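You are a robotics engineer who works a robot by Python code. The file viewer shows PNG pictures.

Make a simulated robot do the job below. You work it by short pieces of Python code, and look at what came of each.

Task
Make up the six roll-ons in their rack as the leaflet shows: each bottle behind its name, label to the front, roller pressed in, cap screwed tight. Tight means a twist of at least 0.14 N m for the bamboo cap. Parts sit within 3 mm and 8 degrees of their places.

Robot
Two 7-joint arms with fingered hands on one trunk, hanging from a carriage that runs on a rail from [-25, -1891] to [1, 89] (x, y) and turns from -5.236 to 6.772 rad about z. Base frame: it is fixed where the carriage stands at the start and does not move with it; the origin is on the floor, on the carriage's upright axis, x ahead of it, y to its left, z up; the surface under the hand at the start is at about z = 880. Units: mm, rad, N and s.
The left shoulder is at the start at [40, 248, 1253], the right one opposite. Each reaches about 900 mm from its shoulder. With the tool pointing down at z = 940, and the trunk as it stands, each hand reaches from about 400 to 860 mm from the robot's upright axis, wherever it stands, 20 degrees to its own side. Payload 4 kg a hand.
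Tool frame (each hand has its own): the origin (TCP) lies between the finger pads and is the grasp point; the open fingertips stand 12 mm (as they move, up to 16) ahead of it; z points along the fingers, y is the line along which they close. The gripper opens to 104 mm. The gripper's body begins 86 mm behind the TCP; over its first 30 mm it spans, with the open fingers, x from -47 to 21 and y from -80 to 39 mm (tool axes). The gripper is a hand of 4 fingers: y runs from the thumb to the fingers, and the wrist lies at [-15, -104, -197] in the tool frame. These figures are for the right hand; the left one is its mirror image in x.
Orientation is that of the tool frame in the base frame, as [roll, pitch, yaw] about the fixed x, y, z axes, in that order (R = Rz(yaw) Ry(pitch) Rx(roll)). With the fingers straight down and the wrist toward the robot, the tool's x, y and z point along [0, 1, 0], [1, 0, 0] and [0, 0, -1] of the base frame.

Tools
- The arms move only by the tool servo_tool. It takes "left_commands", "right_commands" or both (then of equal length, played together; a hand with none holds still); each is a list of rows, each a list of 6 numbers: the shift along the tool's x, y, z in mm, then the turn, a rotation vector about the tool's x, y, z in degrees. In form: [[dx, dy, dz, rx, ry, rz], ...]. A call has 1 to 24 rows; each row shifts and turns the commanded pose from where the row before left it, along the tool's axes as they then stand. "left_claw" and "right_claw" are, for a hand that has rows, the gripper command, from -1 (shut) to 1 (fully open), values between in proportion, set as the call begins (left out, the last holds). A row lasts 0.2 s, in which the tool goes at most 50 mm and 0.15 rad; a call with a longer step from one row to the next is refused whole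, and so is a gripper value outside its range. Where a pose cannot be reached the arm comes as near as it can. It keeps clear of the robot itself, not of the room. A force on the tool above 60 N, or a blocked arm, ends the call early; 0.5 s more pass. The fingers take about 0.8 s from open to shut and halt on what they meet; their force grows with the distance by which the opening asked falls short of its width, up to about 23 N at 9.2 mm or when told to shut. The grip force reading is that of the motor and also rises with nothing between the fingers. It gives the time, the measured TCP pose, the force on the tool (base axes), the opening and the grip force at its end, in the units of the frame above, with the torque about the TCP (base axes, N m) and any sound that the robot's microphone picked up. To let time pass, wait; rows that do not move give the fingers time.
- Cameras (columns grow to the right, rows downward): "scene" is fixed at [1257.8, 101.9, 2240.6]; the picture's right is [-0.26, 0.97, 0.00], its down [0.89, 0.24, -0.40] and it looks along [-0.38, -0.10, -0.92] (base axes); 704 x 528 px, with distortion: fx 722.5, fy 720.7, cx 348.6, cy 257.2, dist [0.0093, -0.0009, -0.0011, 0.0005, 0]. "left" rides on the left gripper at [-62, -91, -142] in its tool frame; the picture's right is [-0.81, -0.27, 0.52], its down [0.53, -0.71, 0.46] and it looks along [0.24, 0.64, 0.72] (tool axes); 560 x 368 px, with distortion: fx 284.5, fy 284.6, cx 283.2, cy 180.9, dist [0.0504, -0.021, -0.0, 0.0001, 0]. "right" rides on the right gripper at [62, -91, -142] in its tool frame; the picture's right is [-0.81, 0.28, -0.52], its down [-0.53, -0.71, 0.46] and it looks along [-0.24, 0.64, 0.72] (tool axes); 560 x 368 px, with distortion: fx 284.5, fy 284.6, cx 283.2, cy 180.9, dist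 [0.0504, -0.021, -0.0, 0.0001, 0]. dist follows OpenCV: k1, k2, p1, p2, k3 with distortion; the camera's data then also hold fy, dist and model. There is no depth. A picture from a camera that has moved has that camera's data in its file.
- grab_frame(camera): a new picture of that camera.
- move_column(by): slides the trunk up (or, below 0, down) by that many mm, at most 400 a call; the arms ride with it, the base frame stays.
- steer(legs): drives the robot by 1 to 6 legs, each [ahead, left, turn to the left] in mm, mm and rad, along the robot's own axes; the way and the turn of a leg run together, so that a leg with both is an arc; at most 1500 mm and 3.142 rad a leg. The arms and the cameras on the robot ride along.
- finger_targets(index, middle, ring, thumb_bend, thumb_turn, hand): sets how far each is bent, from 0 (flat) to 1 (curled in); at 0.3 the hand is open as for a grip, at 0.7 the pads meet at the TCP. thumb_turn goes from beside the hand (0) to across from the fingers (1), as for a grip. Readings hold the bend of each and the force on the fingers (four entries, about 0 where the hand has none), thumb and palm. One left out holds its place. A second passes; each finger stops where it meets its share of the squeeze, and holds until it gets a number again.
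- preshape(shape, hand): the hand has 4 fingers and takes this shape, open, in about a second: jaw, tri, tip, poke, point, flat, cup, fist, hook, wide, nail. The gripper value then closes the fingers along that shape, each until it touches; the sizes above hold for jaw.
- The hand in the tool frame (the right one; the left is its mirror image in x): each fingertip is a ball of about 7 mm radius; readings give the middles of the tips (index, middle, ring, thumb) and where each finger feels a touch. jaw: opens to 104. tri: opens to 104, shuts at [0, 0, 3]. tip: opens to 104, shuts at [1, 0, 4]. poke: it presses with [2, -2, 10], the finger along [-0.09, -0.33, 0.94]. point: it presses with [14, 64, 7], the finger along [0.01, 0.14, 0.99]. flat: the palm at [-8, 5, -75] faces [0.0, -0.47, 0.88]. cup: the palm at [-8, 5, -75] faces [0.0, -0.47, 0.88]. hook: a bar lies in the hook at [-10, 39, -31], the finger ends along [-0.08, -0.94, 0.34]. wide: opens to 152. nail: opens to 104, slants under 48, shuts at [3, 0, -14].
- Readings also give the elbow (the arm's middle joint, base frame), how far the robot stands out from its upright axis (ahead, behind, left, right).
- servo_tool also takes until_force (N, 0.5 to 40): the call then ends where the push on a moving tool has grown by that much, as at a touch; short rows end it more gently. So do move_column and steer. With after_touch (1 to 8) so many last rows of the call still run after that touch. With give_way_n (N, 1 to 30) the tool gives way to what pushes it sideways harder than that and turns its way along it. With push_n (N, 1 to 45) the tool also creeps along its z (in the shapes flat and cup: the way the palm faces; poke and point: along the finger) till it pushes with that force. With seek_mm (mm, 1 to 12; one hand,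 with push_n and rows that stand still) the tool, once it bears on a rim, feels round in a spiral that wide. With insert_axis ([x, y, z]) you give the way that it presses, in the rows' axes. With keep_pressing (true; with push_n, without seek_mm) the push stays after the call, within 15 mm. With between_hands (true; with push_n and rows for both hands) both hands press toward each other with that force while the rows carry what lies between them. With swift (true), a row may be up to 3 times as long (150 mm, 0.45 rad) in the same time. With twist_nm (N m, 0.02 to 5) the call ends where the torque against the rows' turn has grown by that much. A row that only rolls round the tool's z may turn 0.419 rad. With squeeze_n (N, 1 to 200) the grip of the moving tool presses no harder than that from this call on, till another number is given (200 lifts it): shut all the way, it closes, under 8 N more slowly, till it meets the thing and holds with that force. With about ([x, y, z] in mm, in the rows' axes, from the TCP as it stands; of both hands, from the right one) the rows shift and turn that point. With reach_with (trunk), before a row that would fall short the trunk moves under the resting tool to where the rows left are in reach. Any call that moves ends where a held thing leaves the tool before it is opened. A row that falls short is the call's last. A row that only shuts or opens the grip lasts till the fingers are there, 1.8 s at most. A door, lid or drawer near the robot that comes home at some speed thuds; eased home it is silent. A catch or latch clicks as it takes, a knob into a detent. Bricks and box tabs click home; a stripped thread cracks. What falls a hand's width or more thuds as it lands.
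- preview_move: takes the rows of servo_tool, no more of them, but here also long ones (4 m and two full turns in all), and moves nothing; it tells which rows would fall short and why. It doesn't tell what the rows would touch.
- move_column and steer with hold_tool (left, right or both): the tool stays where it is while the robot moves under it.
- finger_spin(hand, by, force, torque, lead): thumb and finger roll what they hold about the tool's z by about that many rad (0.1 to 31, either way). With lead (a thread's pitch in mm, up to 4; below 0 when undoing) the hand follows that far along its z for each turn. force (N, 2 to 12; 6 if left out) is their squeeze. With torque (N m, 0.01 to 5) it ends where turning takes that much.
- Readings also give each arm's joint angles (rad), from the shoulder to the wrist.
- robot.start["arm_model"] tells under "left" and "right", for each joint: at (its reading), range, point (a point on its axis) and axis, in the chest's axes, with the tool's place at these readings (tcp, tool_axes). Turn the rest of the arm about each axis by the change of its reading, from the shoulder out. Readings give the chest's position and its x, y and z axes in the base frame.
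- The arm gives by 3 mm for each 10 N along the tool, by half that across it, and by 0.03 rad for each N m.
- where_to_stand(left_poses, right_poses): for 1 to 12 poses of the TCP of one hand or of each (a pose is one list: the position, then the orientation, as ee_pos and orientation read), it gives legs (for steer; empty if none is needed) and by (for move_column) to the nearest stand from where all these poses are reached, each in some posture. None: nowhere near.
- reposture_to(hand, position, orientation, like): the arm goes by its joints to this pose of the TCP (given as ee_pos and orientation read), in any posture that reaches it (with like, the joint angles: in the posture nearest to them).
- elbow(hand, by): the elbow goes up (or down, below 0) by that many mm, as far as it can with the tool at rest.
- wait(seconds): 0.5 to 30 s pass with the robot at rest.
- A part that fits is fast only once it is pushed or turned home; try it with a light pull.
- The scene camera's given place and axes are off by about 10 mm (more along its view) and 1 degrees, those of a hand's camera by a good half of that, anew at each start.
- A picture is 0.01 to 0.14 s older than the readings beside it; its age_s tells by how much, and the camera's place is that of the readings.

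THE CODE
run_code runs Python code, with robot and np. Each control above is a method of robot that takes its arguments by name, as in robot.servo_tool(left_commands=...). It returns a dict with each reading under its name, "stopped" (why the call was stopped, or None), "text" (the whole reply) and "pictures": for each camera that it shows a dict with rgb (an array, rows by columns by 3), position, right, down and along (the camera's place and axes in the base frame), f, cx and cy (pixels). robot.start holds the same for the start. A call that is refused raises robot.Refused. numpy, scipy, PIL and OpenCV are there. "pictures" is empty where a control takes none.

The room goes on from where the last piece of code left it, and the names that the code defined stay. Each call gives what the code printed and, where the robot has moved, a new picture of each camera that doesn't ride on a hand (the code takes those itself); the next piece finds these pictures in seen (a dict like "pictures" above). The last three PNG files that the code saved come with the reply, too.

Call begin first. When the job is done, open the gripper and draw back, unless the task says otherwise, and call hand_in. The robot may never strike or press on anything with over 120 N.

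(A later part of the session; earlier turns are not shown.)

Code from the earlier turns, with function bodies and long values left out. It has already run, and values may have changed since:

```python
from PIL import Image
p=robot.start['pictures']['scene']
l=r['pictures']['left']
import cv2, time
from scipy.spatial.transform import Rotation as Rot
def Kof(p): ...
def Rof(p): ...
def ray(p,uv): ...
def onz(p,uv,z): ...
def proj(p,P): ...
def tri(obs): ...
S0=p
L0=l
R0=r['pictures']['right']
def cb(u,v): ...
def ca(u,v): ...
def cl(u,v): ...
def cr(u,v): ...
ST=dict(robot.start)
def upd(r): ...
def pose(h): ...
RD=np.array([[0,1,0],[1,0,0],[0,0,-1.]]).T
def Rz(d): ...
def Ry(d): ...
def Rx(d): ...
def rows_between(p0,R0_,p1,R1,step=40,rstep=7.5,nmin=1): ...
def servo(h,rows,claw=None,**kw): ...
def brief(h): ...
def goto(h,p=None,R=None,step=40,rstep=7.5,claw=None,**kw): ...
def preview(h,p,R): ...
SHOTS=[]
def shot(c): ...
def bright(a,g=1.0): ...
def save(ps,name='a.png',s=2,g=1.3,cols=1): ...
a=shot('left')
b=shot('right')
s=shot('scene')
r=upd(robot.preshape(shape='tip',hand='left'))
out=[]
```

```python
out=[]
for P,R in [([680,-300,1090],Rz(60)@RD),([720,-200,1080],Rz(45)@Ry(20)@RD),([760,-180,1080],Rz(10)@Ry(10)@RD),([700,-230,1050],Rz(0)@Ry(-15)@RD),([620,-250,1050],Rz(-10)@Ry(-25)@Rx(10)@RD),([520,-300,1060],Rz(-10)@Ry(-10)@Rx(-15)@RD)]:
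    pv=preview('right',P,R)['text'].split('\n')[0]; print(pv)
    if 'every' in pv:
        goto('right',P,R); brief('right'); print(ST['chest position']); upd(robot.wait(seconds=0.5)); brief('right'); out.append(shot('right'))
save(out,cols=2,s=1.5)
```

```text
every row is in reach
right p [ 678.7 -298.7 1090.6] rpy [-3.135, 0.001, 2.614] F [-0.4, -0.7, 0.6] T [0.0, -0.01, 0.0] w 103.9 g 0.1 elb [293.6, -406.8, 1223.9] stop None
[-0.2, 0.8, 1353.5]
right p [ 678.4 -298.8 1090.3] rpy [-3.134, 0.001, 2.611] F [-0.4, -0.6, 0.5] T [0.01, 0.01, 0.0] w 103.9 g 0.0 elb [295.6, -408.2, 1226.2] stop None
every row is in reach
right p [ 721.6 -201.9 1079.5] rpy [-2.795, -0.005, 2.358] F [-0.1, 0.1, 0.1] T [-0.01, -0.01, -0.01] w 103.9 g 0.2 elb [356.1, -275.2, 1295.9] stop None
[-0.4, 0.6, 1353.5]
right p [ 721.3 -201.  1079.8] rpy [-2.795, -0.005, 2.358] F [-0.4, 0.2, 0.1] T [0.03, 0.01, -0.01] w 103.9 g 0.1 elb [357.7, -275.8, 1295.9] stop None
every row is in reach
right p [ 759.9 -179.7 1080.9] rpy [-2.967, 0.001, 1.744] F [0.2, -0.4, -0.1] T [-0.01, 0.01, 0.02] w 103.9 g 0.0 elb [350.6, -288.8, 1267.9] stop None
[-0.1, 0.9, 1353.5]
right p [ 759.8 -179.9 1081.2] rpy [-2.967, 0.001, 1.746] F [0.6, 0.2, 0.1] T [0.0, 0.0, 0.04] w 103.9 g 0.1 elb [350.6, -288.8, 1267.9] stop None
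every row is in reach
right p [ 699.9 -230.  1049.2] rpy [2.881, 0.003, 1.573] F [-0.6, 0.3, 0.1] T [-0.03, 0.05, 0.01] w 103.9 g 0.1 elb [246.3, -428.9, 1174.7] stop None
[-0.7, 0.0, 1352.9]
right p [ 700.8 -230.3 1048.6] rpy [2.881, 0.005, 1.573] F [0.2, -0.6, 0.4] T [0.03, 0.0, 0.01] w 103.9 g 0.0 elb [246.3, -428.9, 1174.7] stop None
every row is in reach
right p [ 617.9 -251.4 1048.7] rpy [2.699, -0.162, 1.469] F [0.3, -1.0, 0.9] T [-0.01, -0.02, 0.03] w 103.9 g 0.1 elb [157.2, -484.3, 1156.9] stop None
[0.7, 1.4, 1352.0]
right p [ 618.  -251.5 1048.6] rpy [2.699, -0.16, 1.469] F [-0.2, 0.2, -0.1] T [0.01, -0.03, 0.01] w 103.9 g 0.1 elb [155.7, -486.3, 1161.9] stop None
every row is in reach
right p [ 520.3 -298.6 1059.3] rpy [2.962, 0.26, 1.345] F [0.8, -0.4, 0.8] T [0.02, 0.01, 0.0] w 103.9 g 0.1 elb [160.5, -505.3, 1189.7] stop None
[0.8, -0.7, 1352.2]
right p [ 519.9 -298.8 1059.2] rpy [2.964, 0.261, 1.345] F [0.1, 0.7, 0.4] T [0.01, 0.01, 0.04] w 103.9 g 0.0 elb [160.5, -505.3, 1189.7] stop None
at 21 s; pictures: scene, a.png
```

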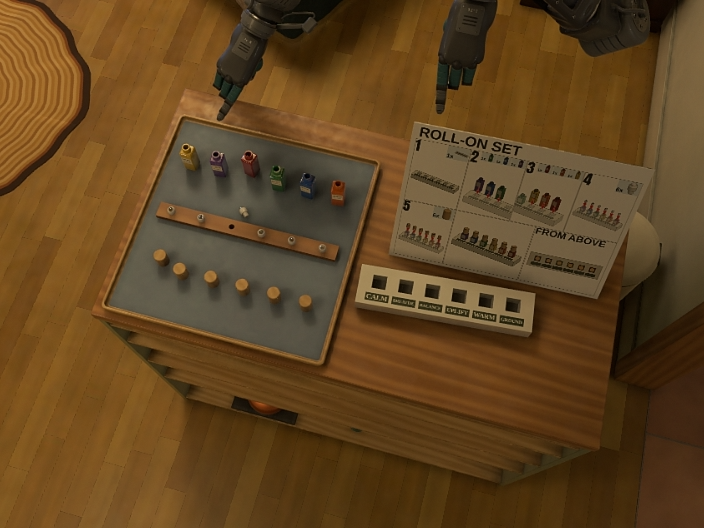

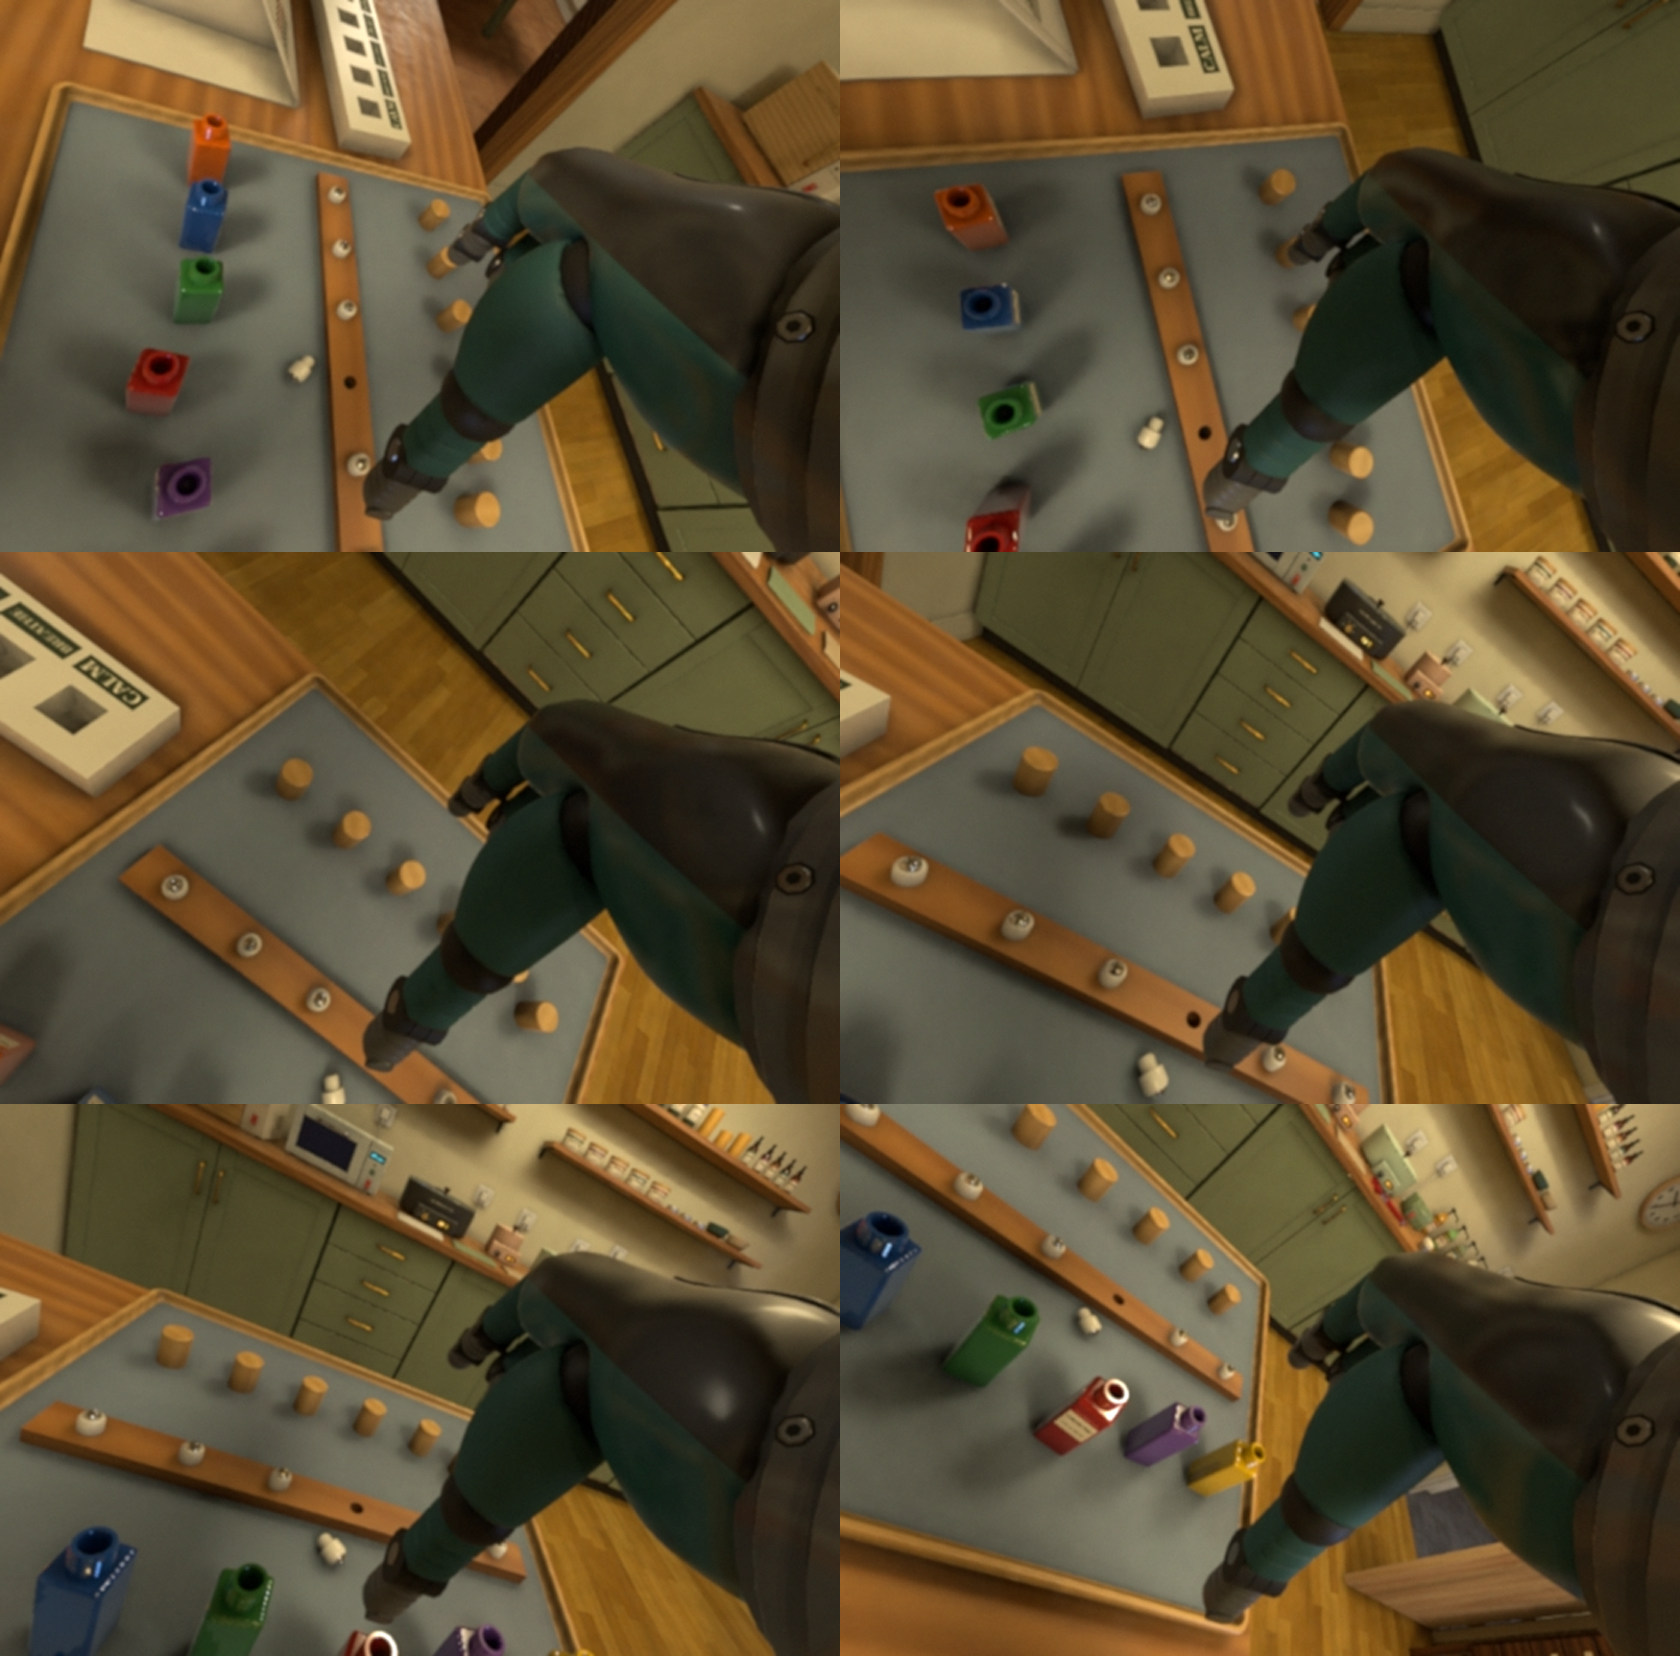

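```python
goto('right',[440,-450,1200],RD); brief('right')
out=[]
for P,R in [([700,150,1270],RD),([760,200,1260],Ry(20)@RD),([740,100,1250],Rz(-35)@Ry(20)@RD),([720,150,1260],Rz(35)@Ry(25)@RD),([680,-100,1250],Rz(10)@Ry(20)@RD),([660,-100,1250],Rz(-40)@Ry(15)@RD)]:
    pv=preview('left',P,R)['text'].split('\n')[0]; print(pv)
    if 'every' in pv:
        goto('left',P,R); upd(robot.wait(seconds=0.5)); brief('left'); print(ST['left_joint angles'],ST['chest position']); out.append(shot('left'))
save(out,cols=2,s=1.5)
```

```text
right p [ 440.7 -452.4 1202.3] rpy [3.136, 0.0, 1.575] F [-0.2, 0.1, 0.1] T [-0.01, -0.03, 0.01] w 103.9 g 0.0 elb [1.6, -552.9, 1466.2] stop None
every row is in reach
left p [ 700.9  147.8 1269.4] rpy [3.141, 0.0, 1.57] F [-0.3, 0.2, 0.5] T [-0.01, 0.0, -0.02] w 103.9 g 0.1 elb [348.8, 340.2, 1291.0] stop None
[1.309, 0.356, -0.791, 1.306, 0.684, -1.607, 0.585] [0.7, -0.8, 1352.3]
left hand would fall short: row 2 (row 2: the arm is stretched; short by 14.0 mm and 0.052 rad; no clear posture reaches the last pose from here; it does with the tool turned by [0.349, -0.367, -0.122] rad about the base axes; with reach_with the robot looks for a place from which the rows are in reach)
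left hand would fall short: row 3 (row 3: the arm is stretched; short by 12.0 mm and 0.122 rad; no clear posture reaches the last pose from here; it does with the tool turned by [0.07, -0.506, -0.122] rad about the base axes; with reach_with the robot looks for a place from which the rows are in reach)
every row is in reach
left p [ 716.7  152.2 1259.9] rpy [-2.703, -0.003, 2.18] F [0.5, 0.3, -0.6] T [-0.01, -0.01, -0.01] w 103.9 g 0.0 elb [355.4, 208.5, 1409.8] stop None
[1.684, -0.054, -0.763, 0.218, 0.646, -1.696, 0.792] [0.7, -0.8, 1352.3]
left hand would fall short: row 3, 4, 5 (row 3: the arm is stretched; short by 44.0 mm and 0.087 rad; no clear posture reaches the last pose from here; it does with the tool turned by [0.087, -0.524, 0.0] rad about the base axes; with reach_with the robot looks for a place from which the rows are in reach)
every row is in reach
left p [ 662.9 -100.9 1251. ] rpy [-2.881, 0.002, 0.878] F [0.3, -0.1, 0.8] T [-0.02, -0.01, 0.0] w 103.9 g 0.1 elb [335.0, 117.1, 1403.4] stop None
[1.688, -0.325, -1.15, 0.302, 1.265, -1.405, -0.079] [1.5, 0.6, 1354.4]
at 30 s; pictures: scene, a.png
```

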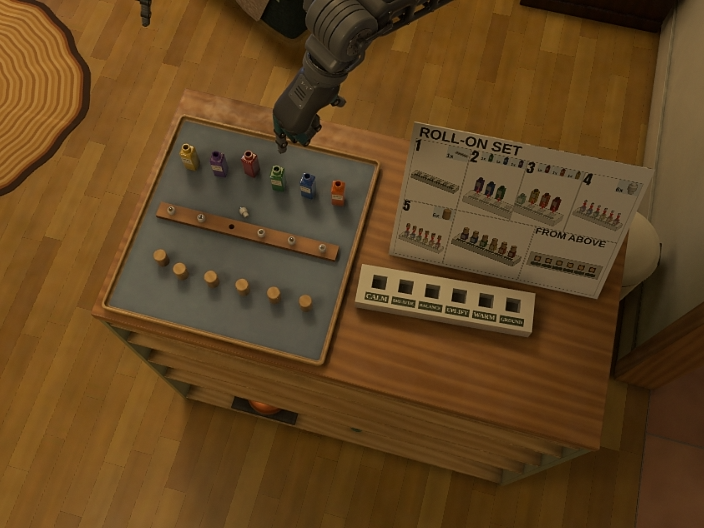

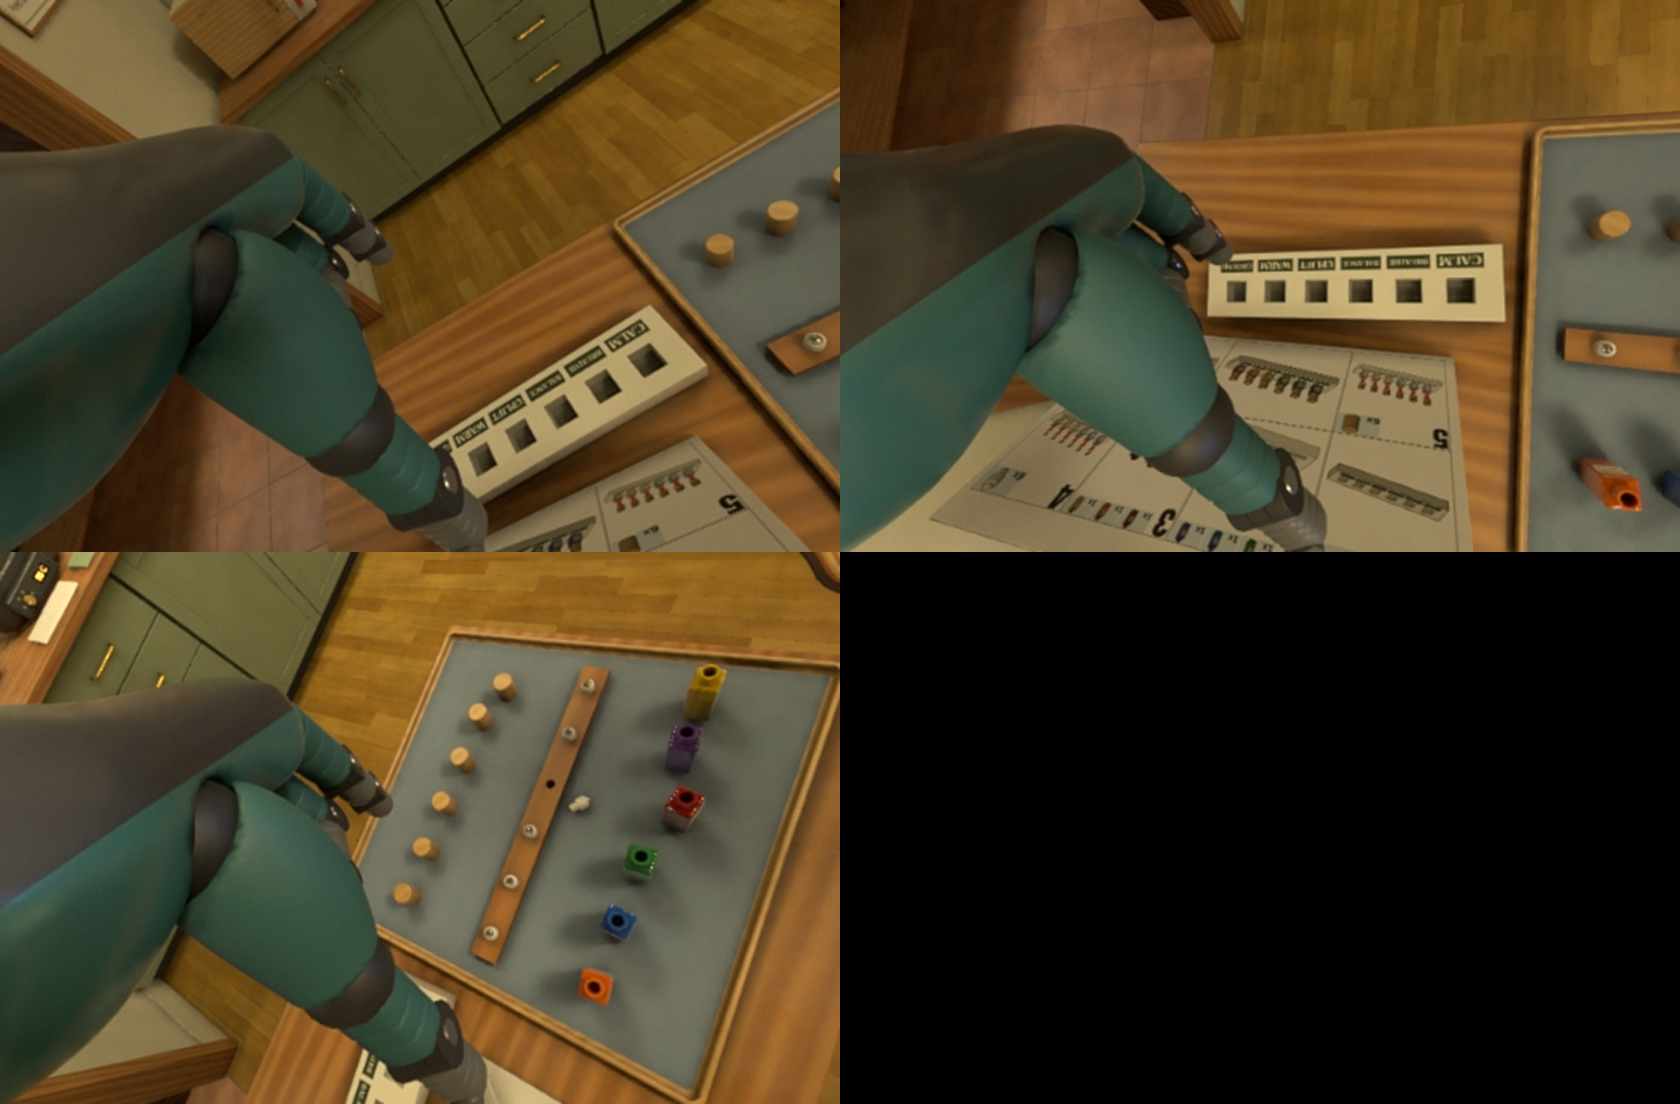

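```python
from scipy.optimize import least_squares
print([(p['id'],p['cam']) for p in SHOTS])
OBS=[]
def addm(i,cell,pts,s=1.5,W=560,H=368):
    ox,oy=cell[0]*W*s,cell[1]*H*s
    for n,(u,v) in pts.items(): OBS.append((i,n,((u-ox+.5)/s-.5,(v-oy+.5)/s-.5)))
addm(0,(0,0),dict(orange=(962,371),blue=(1082,312),hole=(1115,143),h1=(679,329),h2=(630,363),h3=(584,397),h4=(540,429),lt=(713,453),lf=(727,412),lb=(882,652),rk_fr=(692,272)),2)
addm(1,(0,1),dict(orange=(209,968),blue=(292,1018),green=(370,1066),red=(432,1127),purple=(505,1151),yellow=(566,1188),hole=(471,1051),h1=(194,809),h2=(134,771),lf=(129,875)),2)
addm(3,(0,0),dict(orange=(962,433),blue=(1061,386),hole=(1093,230),h1=(715,378),h2=(671,407),h3=(629,435),h4=(589,462),h5=(550,489),lt=(750,527),lf=(759,451),lb=(896,664),rk_fr=(723,326),c6=(795,260),c5=(855,224),c4=(919,184),c3=(987,143),c2=(1059,99)),2)
addm(4,(0,1),dict(orange=(203,1042),blue=(274,1082),green=(342,1120),red=(394,1171),purple=(460,1191),yellow=(515,1223),hole=(436,1095),h1=(190,888),h2=(137,857),h3=(81,824),h4=(21,791),lf=(133,946)),2)
addm(6,(0,0),dict(blue=(92,248),green=(180,297),red=(246,360),purple=(328,380),yellow=(393,415),hole=(306,268),c6=(207,89),c5=(261,126),c4=(310,160),c3=(355,191),c2=(398,221),c1=(424,251),h1=(27,36)))
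addm(7,(1,0),dict(green=(916,441),red=(1048,461),purple=(1150,421),yellow=(1230,414),hole=(1048,295),c5=(874,131),c4=(975,153),c3=(1058,172),c2=(1128,186),c1=(1172,208)))
addm(8,(0,1),dict(green=(93,921),red=(213,948),purple=(313,919),yellow=(389,919),hole=(223,767),c4=(147,587),c3=(240,621),c2=(315,648),c1=(361,681)))
addm(9,(1,1),dict(orange=(987,631),blue=(1032,708),green=(1075,783),red=(1094,872),purple=(1159,935),yellow=(1201,1012),hole=(1221,815)))
addm(10,(0,0),dict(orange=(213,121),blue=(211,188),green=(208,267),red=(160,366),purple=(187,484),hole=(350,382),h1=(369,107),h2=(361,75),lf=(298,107),lb=(84,48)))
addm(11,(1,0),dict(orange=(960,200),blue=(982,304),green=(1001,413),hole=(1204,433),h1=(1169,52),lf=(1077,72),c6=(1281,183),c2=(1358,462),c1=(1359,526)))
addm(12,(0,1),dict(h1=(70,710),c6=(296,773),c5=(356,824),c4=(410,875),c1=(543,1017)))
addm(13,(1,1),dict(hole=(1193,1019)))
addm(14,(0,2),dict(blue=(94,1541),green=(251,1577),hole=(357,1508)))
addm(15,(1,2),dict(blue=(886,1223),green=(1023,1307),red=(1116,1392),purple=(1196,1416),hole=(1118,1299)))
addm(16,(0,0),dict(h1=(647,360),h2=(602,386),h3=(560,411),h4=(521,436),h5=(483,459),rk_fr=(651,305),c6=(720,244),c5=(783,211),lf=(695,436)))
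addm(17,(1,0),dict(h1=(1461,291),h2=(1409,291),h3=(1360,291),h4=(1316,291),h5=(1275,291),h6=(1236,292),rk_fr=(1503,244),orange=(1628,499),lf=(1454,358),lt2=(931,518)))
addm(18,(0,1),dict(yellow=(710,672),purple=(687,732),red=(686,797),green=(641,856),blue=(618,921),orange=(594,987),hole=(550,784),c1=(502,682),c2=(478,713),c3=(460,757),c4=(441,801),c5=(423,847),c6=(403,893)))
for n,uv in dict(yellow=(384,188),purple=(504,217),red=(632,215),green=(746,276),blue=(868,304),orange=(992,335),hole=(566,506),h1=(1157,729),c1=(280,623),c2=(358,677),c3=(483,708),c4=(608,740),c5=(734,772),c6=(861,804),rk_fr=(1060,811)).items(): OBS.append((5,n,cb(*uv)))
for n,uv in dict(h2=(104,706),h3=(210,725),h4=(316,743),h5=(424,762),h6=(532,781),lt=(137,47),lt2=(1098,238),lf=(35,577)).items(): OBS.append((5,n,ca(*uv)))
CAL={c:np.zeros(6) for c in ('left','right','scene')}
def corr(p,cal=None,extra=None):
    x=(cal or CAL)[p['cam']]
    if extra is not None: x=x+extra
    R=Rof(p); q=dict(p); q['position']=np.array(p['position'])+R@x[:3]; R=R@Rot.from_rotvec(np.radians(x[3:])).as_matrix()
    q['right'],q['down'],q['along']=R.T; return q
def BA(OBS,verbose=True):
    names=sorted({o[1] for o in OBS}); names=[n for n in names if sum(o[1]==n for o in OBS)>1]
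    ids=sorted({o[0] for o in OBS}); by={i:[o for o in OBS if o[0]==i and o[1] in names] for i in ids}
    X0=np.array([tri([(corr(SHOTS[i]),uv) for i,m,uv in OBS if m==n])[0] for n in names])
    cams=['left','right','scene']
    def un(x): return {c:x[6*k:6*k+6] for k,c in enumerate(cams)}, x[18:18+6*len(ids)].reshape(-1,6), x[18+6*len(ids):].reshape(-1,3)
    def f(x,split=False):
        cal,E,X=un(x); res=[]
        for k,i in enumerate(ids):
            q=corr(SHOTS[i],cal,E[k]); res.append((proj(q,X[[names.index(o[1]) for o in by[i]]])-np.array([o[2] for o in by[i]])).ravel()/0.45)
        if split: return res
        res+= [cal['left']/[6,6,6,.6,.6,.6],cal['right']/[6,6,6,.6,.6,.6],cal['scene']/[12,12,20,1.2,1.2,1.2],(E/[.5,.5,.5,.1,.1,.1]).ravel()]
        return np.concatenate(res)
    x0=np.concatenate([CAL[c] for c in cams]+[np.zeros(6*len(ids)),X0.ravel()])
    s=least_squares(f,x0,loss='soft_l1',x_scale='jac')
    cal,E,X=un(s.x); sd=np.sqrt(np.diag(np.linalg.inv(s.jac.T@s.jac)))
    if verbose:
        for i,rr,e in zip(ids,f(s.x,True),E):
            rr=rr.reshape(-1,2)*.45; print(i,'rms %.2f'%np.sqrt((rr**2).mean()),e,[(o[1],x.round(1).tolist()) for o,x in zip(by[i],rr) if np.abs(x).max()>1.2])
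        for k,c in enumerate(cams): print(c,cal[c],sd[6*k:6*k+6])
    return cal,dict(zip(names,X))
cal,PT=BA(OBS); CAL.update(cal)
for n in PT: print(n,PT[n])
```

```text
[(0, 'left'), (1, 'right'), (2, 'scene'), (3, 'left'), (4, 'right'), (5, 'scene'), (6, 'right'), (7, 'right'), (8, 'right'), (9, 'right'), (10, 'right'), (11, 'right'), (12, 'right'), (13, 'right'), (14, 'right'), (15, 'right'), (16, 'left'), (17, 'left'), (18, 'left')]
0 rms 0.32 [-0.36  0.09 -0.15 -0.    0.08 -0.05] []
1 rms 0.53 [ 0.41  0.13 -0.35  0.03  0.    0.1 ] [('lf', [0.1, -1.7])]
3 rms 2.56 [ 0.47 -0.27  1.2   0.03 -0.07 -0.06] [('lt', [14.8, -0.4])]
4 rms 0.35 [ 0.26 -0.05  0.05  0.    0.17 -0.02] []
5 rms 0.21 [ 0.01 -0.01  0.01 -0.01  0.    0.  ] []
6 rms 0.53 [ 0.26  0.53 -0.59 -0.02  0.02  0.05] [('h1', [-1.4, -1.4])]
7 rms 0.32 [-0.21 -0.29  0.61  0.02 -0.05  0.02] []
8 rms 0.52 [-0.24  0.04 -0.02 -0.04 -0.02  0.  ] [('red', [1.3, 0.3])]
9 rms 0.35 [-0.72 -0.3   0.27  0.05 -0.06  0.01] []
10 rms 0.54 [-0.11 -0.07  0.15 -0.08 -0.03  0.03] [('green', [-1.8, -0.3])]
11 rms 0.54 [ 0.06  0.02 -0.46  0.02 -0.02 -0.06] [('green', [1.2, 0.9])]
12 rms 0.50 [ 0.21 -0.04  0.04  0.02  0.05 -0.09] []
13 rms 0.11 [ 0.18  0.06  0.   -0.01  0.04 -0.02] []
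14 rms 0.27 [-0.16  0.2   0.03 -0.03 -0.05  0.02] []
15 rms 0.28 [-0.12 -0.12  0.1   0.05 -0.01 -0.03] []
16 rms 0.37 [ 0.07 -0.08 -0.03  0.    0.01 -0.02] []
17 rms 0.30 [-0.05  0.03  0.11 -0.01 -0.02  0.03] []
18 rms 0.27 [-0.06  0.23 -0.5  -0.02  0.01  0.15] []
left [ 1.21  1.38  9.26 -0.18  0.84 -0.3 ] [1.63 1.63 1.28 0.18 0.17 0.14]
right [ 0.74  1.15 -8.9  -0.16 -0.5   0.13] [0.94 0.96 0.97 0.12 0.13 0.13]
scene [10.14 -8.7  10.62 -1.7   0.45  0.58] [8.28 8.65 3.78 0.36 0.34 0.17]
blue [ 603.69 -136.91  960.54]
c1 [ 823.12 -376.66  916.52]
c2 [ 840.22 -330.41  916.93]
c3 [ 840.84 -266.74  917.33]
c4 [ 841.69 -203.19  917.96]
c5 [ 842.32 -139.59  918.17]
c6 [842.77 -75.99 918.39]
green [ 603.   -200.96  960.73]
h1 [770.02  52.47 918.01]
h2 [766.44 104.2  918.79]
h3 [763.01 156.23 918.67]
h4 [758.99 207.48 917.98]
h5 [755.38 259.35 917.9 ]
h6 [751.39 311.45 917.3 ]
hole [ 721.98 -265.83  898.41]
lb [505.45  50.5  882.75]
lf [696.14  55.48 885.63]
lt [ 544.92   52.2  1144.4 ]
lt2 [ 537.91  467.49 1147.59]
orange [604.36 -73.12 960.21]
purple [ 601.32 -328.73  958.22]
red [ 584.01 -265.6   959.76]
rk_fr [821.22  16.08 915.13]
yellow [ 600.51 -391.91  959.71]
at 30 s; pictures: none, as the robot has not moved
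```

```python
OBS=[o for o in OBS if not(o[0]==3 and o[1]=='lt')]
AM=robot.start['arm_model']
def fk(h,q,chest=None,axes=None):
    m=AM[h]; R=np.eye(3); t=np.zeros(3); pts=[];axs=[]
    for i in range(7):
        p=np.array(m['point'][i]);a=np.array(m['axis'][i]);a=a/np.linalg.norm(a)
        pts.append(R@p+t);axs.append(R@a)
        Ri=Rot.from_rotvec(a*(q[i]-m['at'][i])).as_matrix()
        t=R@(p-Ri@p)+t; R=R@Ri
    tcp=R@np.array(m['tcp'])+t; TR=R@np.array(m['tool_axes']).T
    c=np.array(ST['chest position'] if chest is None else chest); A=np.array(ST['chest axes']).T if axes is None else axes
    return np.array(pts)@A.T+c, A@tcp+c, A@TR
for h in ('left','right'):
    pts,tcp,TR=fk(h,ST[h+'_joint angles']); print(h,ST[h+'_joint angles']);print(pts,tcp,pose(h)[0])
out=[]
for P,R in [([400,-550,1230],Rz(-50)@Ry(-20)@RD),([300,-620,1230],Rz(-110)@Ry(-20)@RD),([250,-620,1230],Rz(-150)@Ry(-10)@RD)]:
    pv=preview('right',P,R)['text'].split('\n')[0]; print(pv)
    if 'every' in pv:
        goto('right',P,R); brief('right'); print(ST['right_joint angles']); out.append(shot('right'))
save(out,cols=2,s=1.5)
```

```text
left [1.688, -0.325, -1.15, 0.302, 1.265, -1.405, -0.079]
[[  41.5   177.1  1354.4 ]
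 [  41.5   248.9  1354.4 ]
 [ 133.09  217.79 1365.15]
 [ 336.42  118.59 1401.81]
 [ 444.69   77.82 1416.25]
 [ 635.51  -56.52 1467.96]
 [ 651.4   -69.74 1416.92]] [ 664.45 -100.06 1250.43] [ 662.9 -100.9 1251. ]
right [0.553, 1.993, -0.62, 2.169, 1.566, -0.752, 0.48]
[[  41.5  -175.9  1354.4 ]
 [  41.5  -247.7  1354.4 ]
 [  20.56 -336.46 1388.36]
 [   1.53 -550.94 1466.83]
 [ 116.71 -542.63 1451.01]
 [ 337.52 -466.86 1399.39]
 [ 370.75 -466.81 1355.59]] [ 442.57 -451.85 1202.51] [ 440.7 -452.3 1202.4]
every row is in reach
right p [ 400.2 -548.4 1230.4] rpy [2.794, -0.004, 0.7] F [-0.7, 0.4, 0.0] T [-0.02, 0.0, 0.02] w 103.9 g 0.0 elb [-37.1, -536.7, 1487.0] stop None
[0.663, 2.131, -0.789, 2.395, 0.768, -1.138, 1.717]
every row is in reach
right p [ 298.7 -621.1 1230.8] rpy [2.797, 0.001, -0.351] F [-0.3, -0.7, -0.7] T [-0.01, 0.0, -0.01] w 103.9 g 0.0 elb [17.2, -542.9, 1489.0] stop None
[0.37, 2.037, -0.534, 2.171, 1.127, -1.901, 2.265]
every row is in reach
right p [ 249.9 -618.9 1228.5] rpy [2.963, 0.0, -1.045] F [1.1, -0.3, 0.1] T [0.0, -0.01, 0.0] w 103.9 g 0.0 elb [41.9, -508.0, 1553.2] stop None
[0.124, 2.262, -0.496, 1.934, 1.772, -1.815, 2.655]
at 36 s; pictures: scene, a.png
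```

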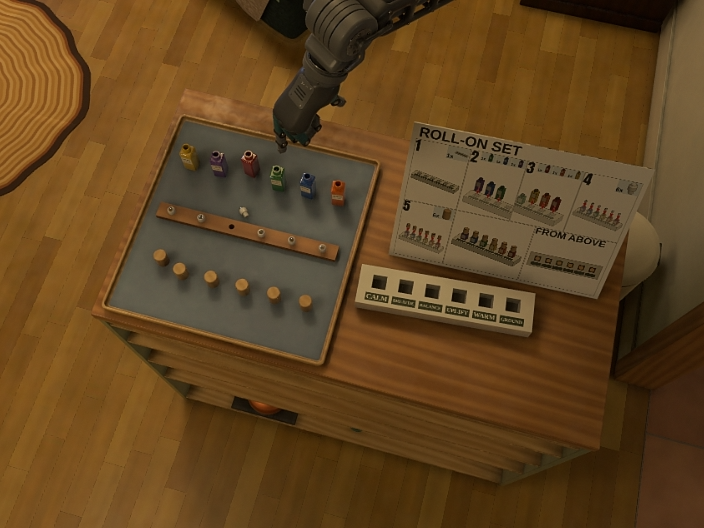

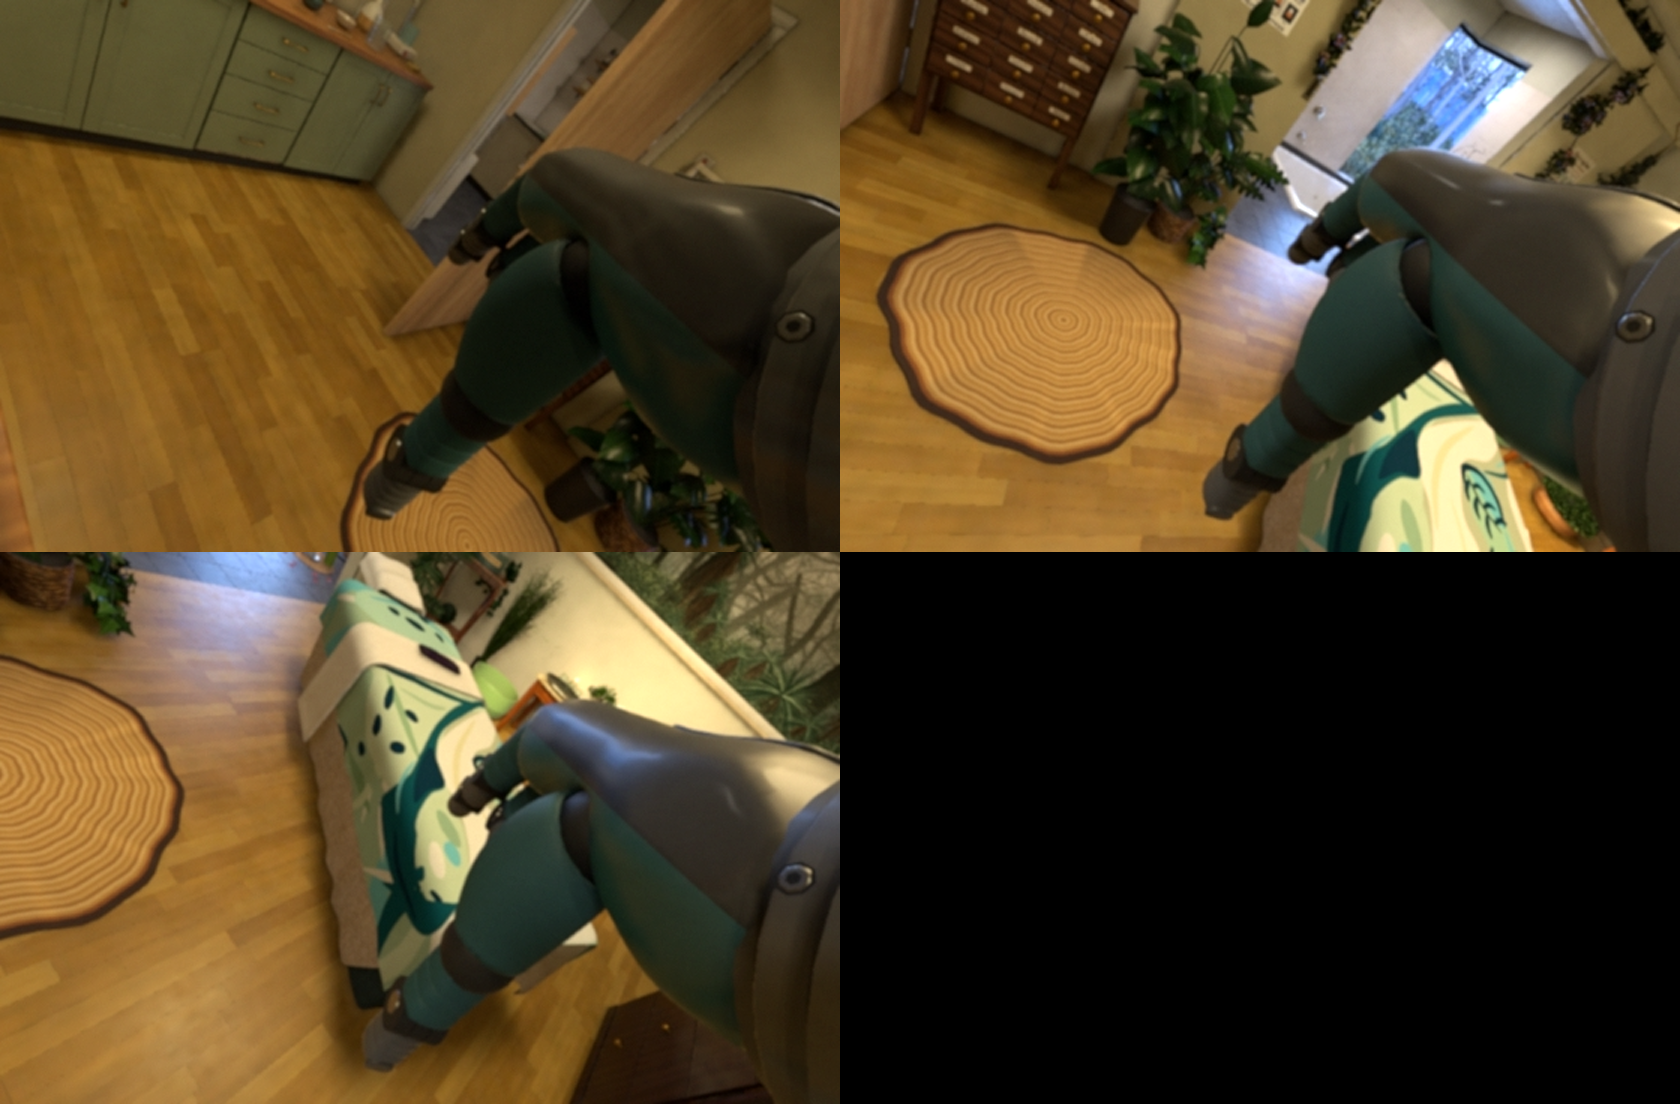

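```python
goto('right',[400,-550,1230],Rz(-50)@Ry(-20)@RD); goto('right',[450,-400,1230],RD); brief('right'); print(ST['right_joint angles'])
LT1,LT2=PT['lt'],PT['lt2']; LF1=PT['lf']; LF2=LF1+(LT2-LT1)
def dleaf(P):
    P=np.atleast_2d(P); u=LT2-LT1; v=LF1-LT1
    a=np.clip((P-LT1)@u/(u@u),0,1); b=np.clip((P-LT1)@v/(v@v),0,1)
    return np.linalg.norm(P-(LT1+a[:,None]*u+b[:,None]*v),axis=1)
def clear(h,q=None,chest=None,axes=None):
    pts,tcp,TR=fk(h,ST[h+'_joint angles'] if q is None else q,chest,axes)
    ch=[pts[1],pts[3],pts[5],pts[6],tcp+TR@np.array([0,-30,-100])]
    return [round(float(dleaf(np.linspace(ch[i],ch[i+1],30)).min())) for i in range(4)]
def ik(h,P,R,chest,hd,q0,ez=None):
    A=Rz(hd); lo,hi=np.array(AM[h]['range']).T
    def f(q):
        pts,t,TR=fk(h,q,chest,A)
        r=[t-P,200*Rot.from_matrix(TR@R.T).as_rotvec(),0.3*(q-q0)]
        if ez is not None: r.append([0.02*(pts[3][2]-ez)])
        return np.concatenate(r)
    s=least_squares(f,np.clip(q0,lo+.01,hi-.01),bounds=(lo,hi)); return s.x,np.linalg.norm(s.fun[:6])
q0=np.array([1.0,0.9,-0.6,1.2,0.8,-1.0,0.6])
for hd,yc,cz in [(-20,0,1450),(-30,0,1450),(-45,0,1450),(-45,-100,1450),(-45,-100,1500),(-60,-100,1500)]:
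    print('---',hd,yc,cz)
    for P,R in [([751,311,950],RD),([770,52,950],RD),([600,-392,940],RD),([823,-377,910],RD),([843,-76,910],RD),([770,52,1060],RD)]:
        q,e=ik('left',np.array(P),R,[0,yc,cz],hd,q0,1350); pts=fk('left',q,[0,yc,cz],Rz(hd))[0]
        print(P,q,'err %.1f'%e,'elb',pts[3].round(),clear('left',q,[0,yc,cz],Rz(hd)))
```

```text
right p [ 452.1 -399.9 1230.8] rpy [-3.141, -0.006, 1.567] F [-0.8, 0.5, -0.1] T [-0.01, 0.01, -0.01] w 103.9 g 0.0 elb [25.4, -523.8, 1529.3] stop None
[0.244, 2.157, -0.297, 2.215, 1.655, -0.668, 0.641]
--- -20 0 1450
[751, 311, 950] [ 1.02  1.02 -1.62  1.06  0.98 -0.43  0.87] err 0.0 elb [ 367.  409. 1346.] [263, 62, 92, 99]
[770, 52, 950] [ 1.25  0.48 -1.99  0.86  0.94 -0.61  1.32] err 0.0 elb [ 430.  241. 1344.] [228, 80, 106, 112]
[600, -392, 940] [ 1.02 -0.4  -1.57  0.3   0.43 -0.78  1.56] err 73.7 elb [ 299.  -10. 1301.] [298, 268, 348, 354]
[823, -377, 910] [ 1.06 -0.26 -1.34  0.18  0.22 -0.46  1.46] err 191.0 elb [ 338.   23. 1305.] [264, 183, 244, 262]
[843, -76, 910] [ 1.02  0.03 -1.15  0.18  0.41 -0.45  1.01] err 69.4 elb [ 383.  104. 1292.] [218, 50, 118, 132]
[770, 52, 1060] [ 1.17  0.68 -1.45  1.18  0.75 -0.96  1.11] err 0.0 elb [ 420.  304. 1348.] [235, 148, 164, 168]
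--- -30 0 1450
[751, 311, 950] [ 0.5   1.26 -1.08  1.22  0.85 -0.45  0.93] err 0.0 elb [ 372.  419. 1348.] [261, 64, 92, 99]
[770, 52, 950] [ 1.16  0.82 -1.8   1.13  0.72 -0.7   1.44] err 0.0 elb [ 458.  272. 1346.] [216, 86, 106, 112]
[600, -392, 940] [ 1.05 -0.35 -1.54  0.18  0.5  -0.83  1.54] err 43.0 elb [ 310.  -54. 1304.] [303, 286, 382, 386]
[823, -377, 910] [ 1.04 -0.12 -1.07  0.18  0.09 -0.5   1.41] err 155.5 elb [ 371.   -3. 1302.] [241, 188, 274, 291]
[843, -76, 910] [ 1.03  0.19 -1.4   0.18  0.76 -0.48  1.  ] err 36.0 elb [ 418.   82. 1289.] [191, 66, 151, 161]
[770, 52, 1060] [ 1.02  0.98 -1.29  1.4   0.69 -1.01  1.19] err 0.0 elb [ 441.  323. 1348.] [225, 150, 164, 168]
--- -45 0 1450
[751, 311, 950] [ 1.6   1.62 -2.57  1.36  0.41 -0.22  1.75] err 0.0 elb [ 434.  377. 1424.] [297, 85, 92, 99]
[770, 52, 950] [ 0.67  1.22 -1.27  1.4   0.56 -0.76  1.51] err 0.0 elb [ 479.  289. 1347.] [211, 91, 106, 112]
[600, -392, 940] [ 1.21 -0.13 -2.44  0.34  1.45 -0.9   1.7 ] err 0.1 elb [ 366. -102. 1317.] [293, 291, 431, 431]
[823, -377, 910] [ 1.04  0.12 -1.2   0.18  0.36 -0.56  1.41] err 103.1 elb [ 413.  -50. 1296.] [225, 204, 324, 338]
[843, -76, 910] [ 1.21  0.55 -2.41  0.53  1.5  -0.42  1.34] err 0.0 elb [ 496.   70. 1327.] [189, 111, 188, 193]
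[770, 52, 1060] [ 0.17  1.28 -0.45  1.64  0.63 -1.03  1.23] err 0.0 elb [ 453.  333. 1351.] [222, 152, 164, 168]
--- -45 -100 1450
[751, 311, 950] [ 0.66  1.59 -1.85  1.13  1.35  0.11  0.94] err 0.0 elb [ 439.  272. 1427.] [299, 86, 92, 99]
[770, 52, 950] [ 0.    1.31 -0.58  1.42  0.57 -0.64  1.35] err 0.0 elb [ 441.  248. 1351.] [228, 84, 106, 112]
[600, -392, 940] [ 1.27  0.38 -2.04  1.14  0.8  -1.11  2.02] err 0.0 elb [ 479.  -93. 1346.] [257, 257, 431, 431]
[823, -377, 910] [ 1.04  0.2  -1.39  0.18  0.63 -0.58  1.3 ] err 52.9 elb [ 429. -127. 1291.] [259, 252, 380, 389]
[843, -76, 910] [ 1.13  0.89 -2.02  0.82  0.99 -0.45  1.45] err 0.0 elb [ 510.   71. 1341.] [200, 121, 188, 193]
[770, 52, 1060] [ 2.09  1.67 -2.57  1.67  0.77 -0.76  1.27] err 0.0 elb [ 433.  277. 1420.] [295, 162, 164, 168]
--- -45 -100 1500
[751, 311, 950] [-0.45  1.34 -0.51  0.94 -0.17  0.07  2.19] err 0.0 elb [ 415.  278. 1409.] [292, 80, 92, 99]
[770, 52, 950] [ 0.01  1.14 -0.53  1.27  0.49 -0.6   1.26] err 0.0 elb [ 428.  231. 1350.] [234, 81, 106, 112]
[600, -392, 940] [ 1.09  0.32 -1.87  0.95  0.67 -1.06  1.95] err 0.0 elb [ 453.  -96. 1346.] [266, 266, 431, 431]
[823, -377, 910] [ 0.94  0.19 -0.99  0.18  0.2  -0.51  1.35] err 75.9 elb [ 421. -119. 1322.] [276, 260, 362, 372]
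[843, -76, 910] [ 0.94  0.69 -1.9   0.46  1.2  -0.34  1.19] err 0.0 elb [ 484.   29. 1335.] [201, 121, 188, 193]
[770, 52, 1060] [-0.36  1.08  0.15  1.57  0.57 -0.9   0.95] err 0.0 elb [ 391.  268. 1350.] [253, 145, 164, 168]
--- -60 -100 1500
[751, 311, 950] [ 0.47  1.35 -2.57  0.88  1.98  0.64  1.17] err 0.0 elb [ 514.  131. 1410.] [267, 92, 92, 99]
[770, 52, 950] [-0.76  0.95  0.32  1.37  0.46 -0.57  1.16] err 0.0 elb [ 416.  214. 1349.] [239, 78, 106, 112]
[600, -392, 940] [ 0.95  0.74 -1.67  1.29  0.53 -1.18  2.07] err 0.0 elb [ 510.  -93. 1347.] [252, 252, 431, 431]
[823, -377, 910] [ 0.87  0.43 -1.02  0.18  0.44 -0.55  1.31] err 31.7 elb [ 454. -167. 1316.] [293, 288, 405, 411]
[843, -76, 910] [ 0.36  1.11 -1.04  0.86  0.67 -0.45  1.44] err 0.0 elb [ 513.   65. 1347.] [205, 126, 188, 193]
[770, 52, 1060] [ 2.24  2.34 -2.4   1.67  0.6  -0.85  0.86] err 0.0 elb [ 375.  244. 1352.] [265, 144, 164, 168]
at 41 s; pictures: scene
```

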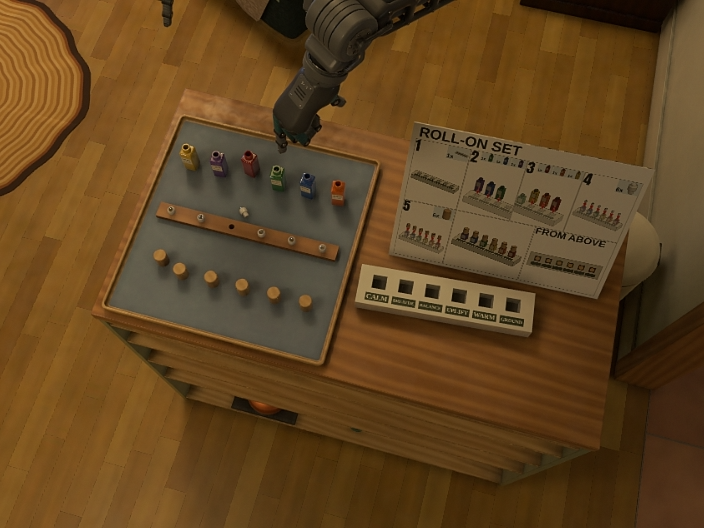

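```python
SC=corr(SHOTS[5])
for uv in [(655,100),(648,150),(660,40),(620,360)]: print(onz(SC,uv,0))
upd(robot.move_column(by=90)); 
print(preview('left',[600,200,1320],Rz(40)@RD)['text'])
goto('left',[600,200,1320],Rz(40)@RD); brief('left'); print(ST['left_joint angles'])
r=upd(robot.steer(legs=[[0,-150,0],[0,0,-0.70]])); print(r['text'])
save([shot('left'),shot('right')],s=1.5,cols=2)
```

```text
[-495.34  821.15    0.  ]
[-279.35  817.88    0.  ]
[-768.74  812.81    0.  ]
[505.53 809.35   0.  ]
every row is in reach
left fingertips at the last pose, as now bent (base frame): [[644.0, 237.0, 1319.0], [591.0, 204.0, 1368.0], [578.0, 214.0, 1376.0], [554.0, 162.0, 1318.0]]
left p [ 597.4  200.5 1321.8] rpy [-3.139, 0.004, 2.272] F [0.2, -0.3, 0.2] T [0.04, -0.01, 0.01] w 103.9 g 0.0 elb [310.8, 429.5, 1464.2] stop None
[1.627, 0.689, -1.445, 1.728, 0.986, -1.798, 1.623]
time_s: 49.1
left_ee_pos: [585.3, -384.7, 1320.5]
left_orientation: [-3.141, 0.002, 1.565]
left_ft_force: [-0.2, 0.5, 0.1]
left_wrist_torque: [0.0, -0.01, -0.02]
left_gripper_width: 103.9
left_grasp_force: 0.2
left_shape: tip
left_bend: [0.3, 0.93, 0.95, 0.3, 0.97]
left_finger forces: [0.1, 0.0, 0.2, 0.0, 0.0, 0.0]
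left_fingertips: [[-0.7, 57.8, 1.8], [8.7, -3.9, -47.1], [24.3, -7.7, -55.0], [-0.5, -60.2, 2.3]]
left_joint angles: [1.627, 0.686, -1.445, 1.724, 0.986, -1.796, 1.62]
left_elbow: [511.8, -21.3, 1461.5]
right_ee_pos: [82.6, -746.6, 1320.8]
right_orientation: [3.139, -0.007, 0.861]
right_ft_force: [0.2, 0.2, 0.4]
right_wrist_torque: [0.01, 0.01, -0.03]
right_gripper_width: 103.9
right_grasp_force: 0.0
right_shape: tip
right_bend: [0.3, 0.93, 0.95, 0.3, 0.97]
right_finger forces: [0.0, 0.0, 0.0, 0.0, 0.1, 0.1]
right_fingertips: [[0.8, 58.2, 1.6], [-8.9, -3.7, -46.6], [-24.8, -7.2, -55.6], [-0.6, -59.6, 2.5]]
right_joint angles: [0.246, 2.157, -0.3, 2.217, 1.649, -0.665, 0.646]
right_elbow: [-318.3, -564.0, 1618.5]
trunk travel left (down, up): [-567.0, 196.0]
robot x, y, heading: [-1.1, -147.0, -0.7]
stands out: [656.0, 94.0, 502.0, 604.0]
chest position: [-1.7, -149.0, 1443.2]
chest axes: [[0.7617, -0.6479, 0.0], [0.6479, 0.7617, 0.0], [0.0, 0.0, 1.0]]
at 49 s; pictures: scene, a.png
```

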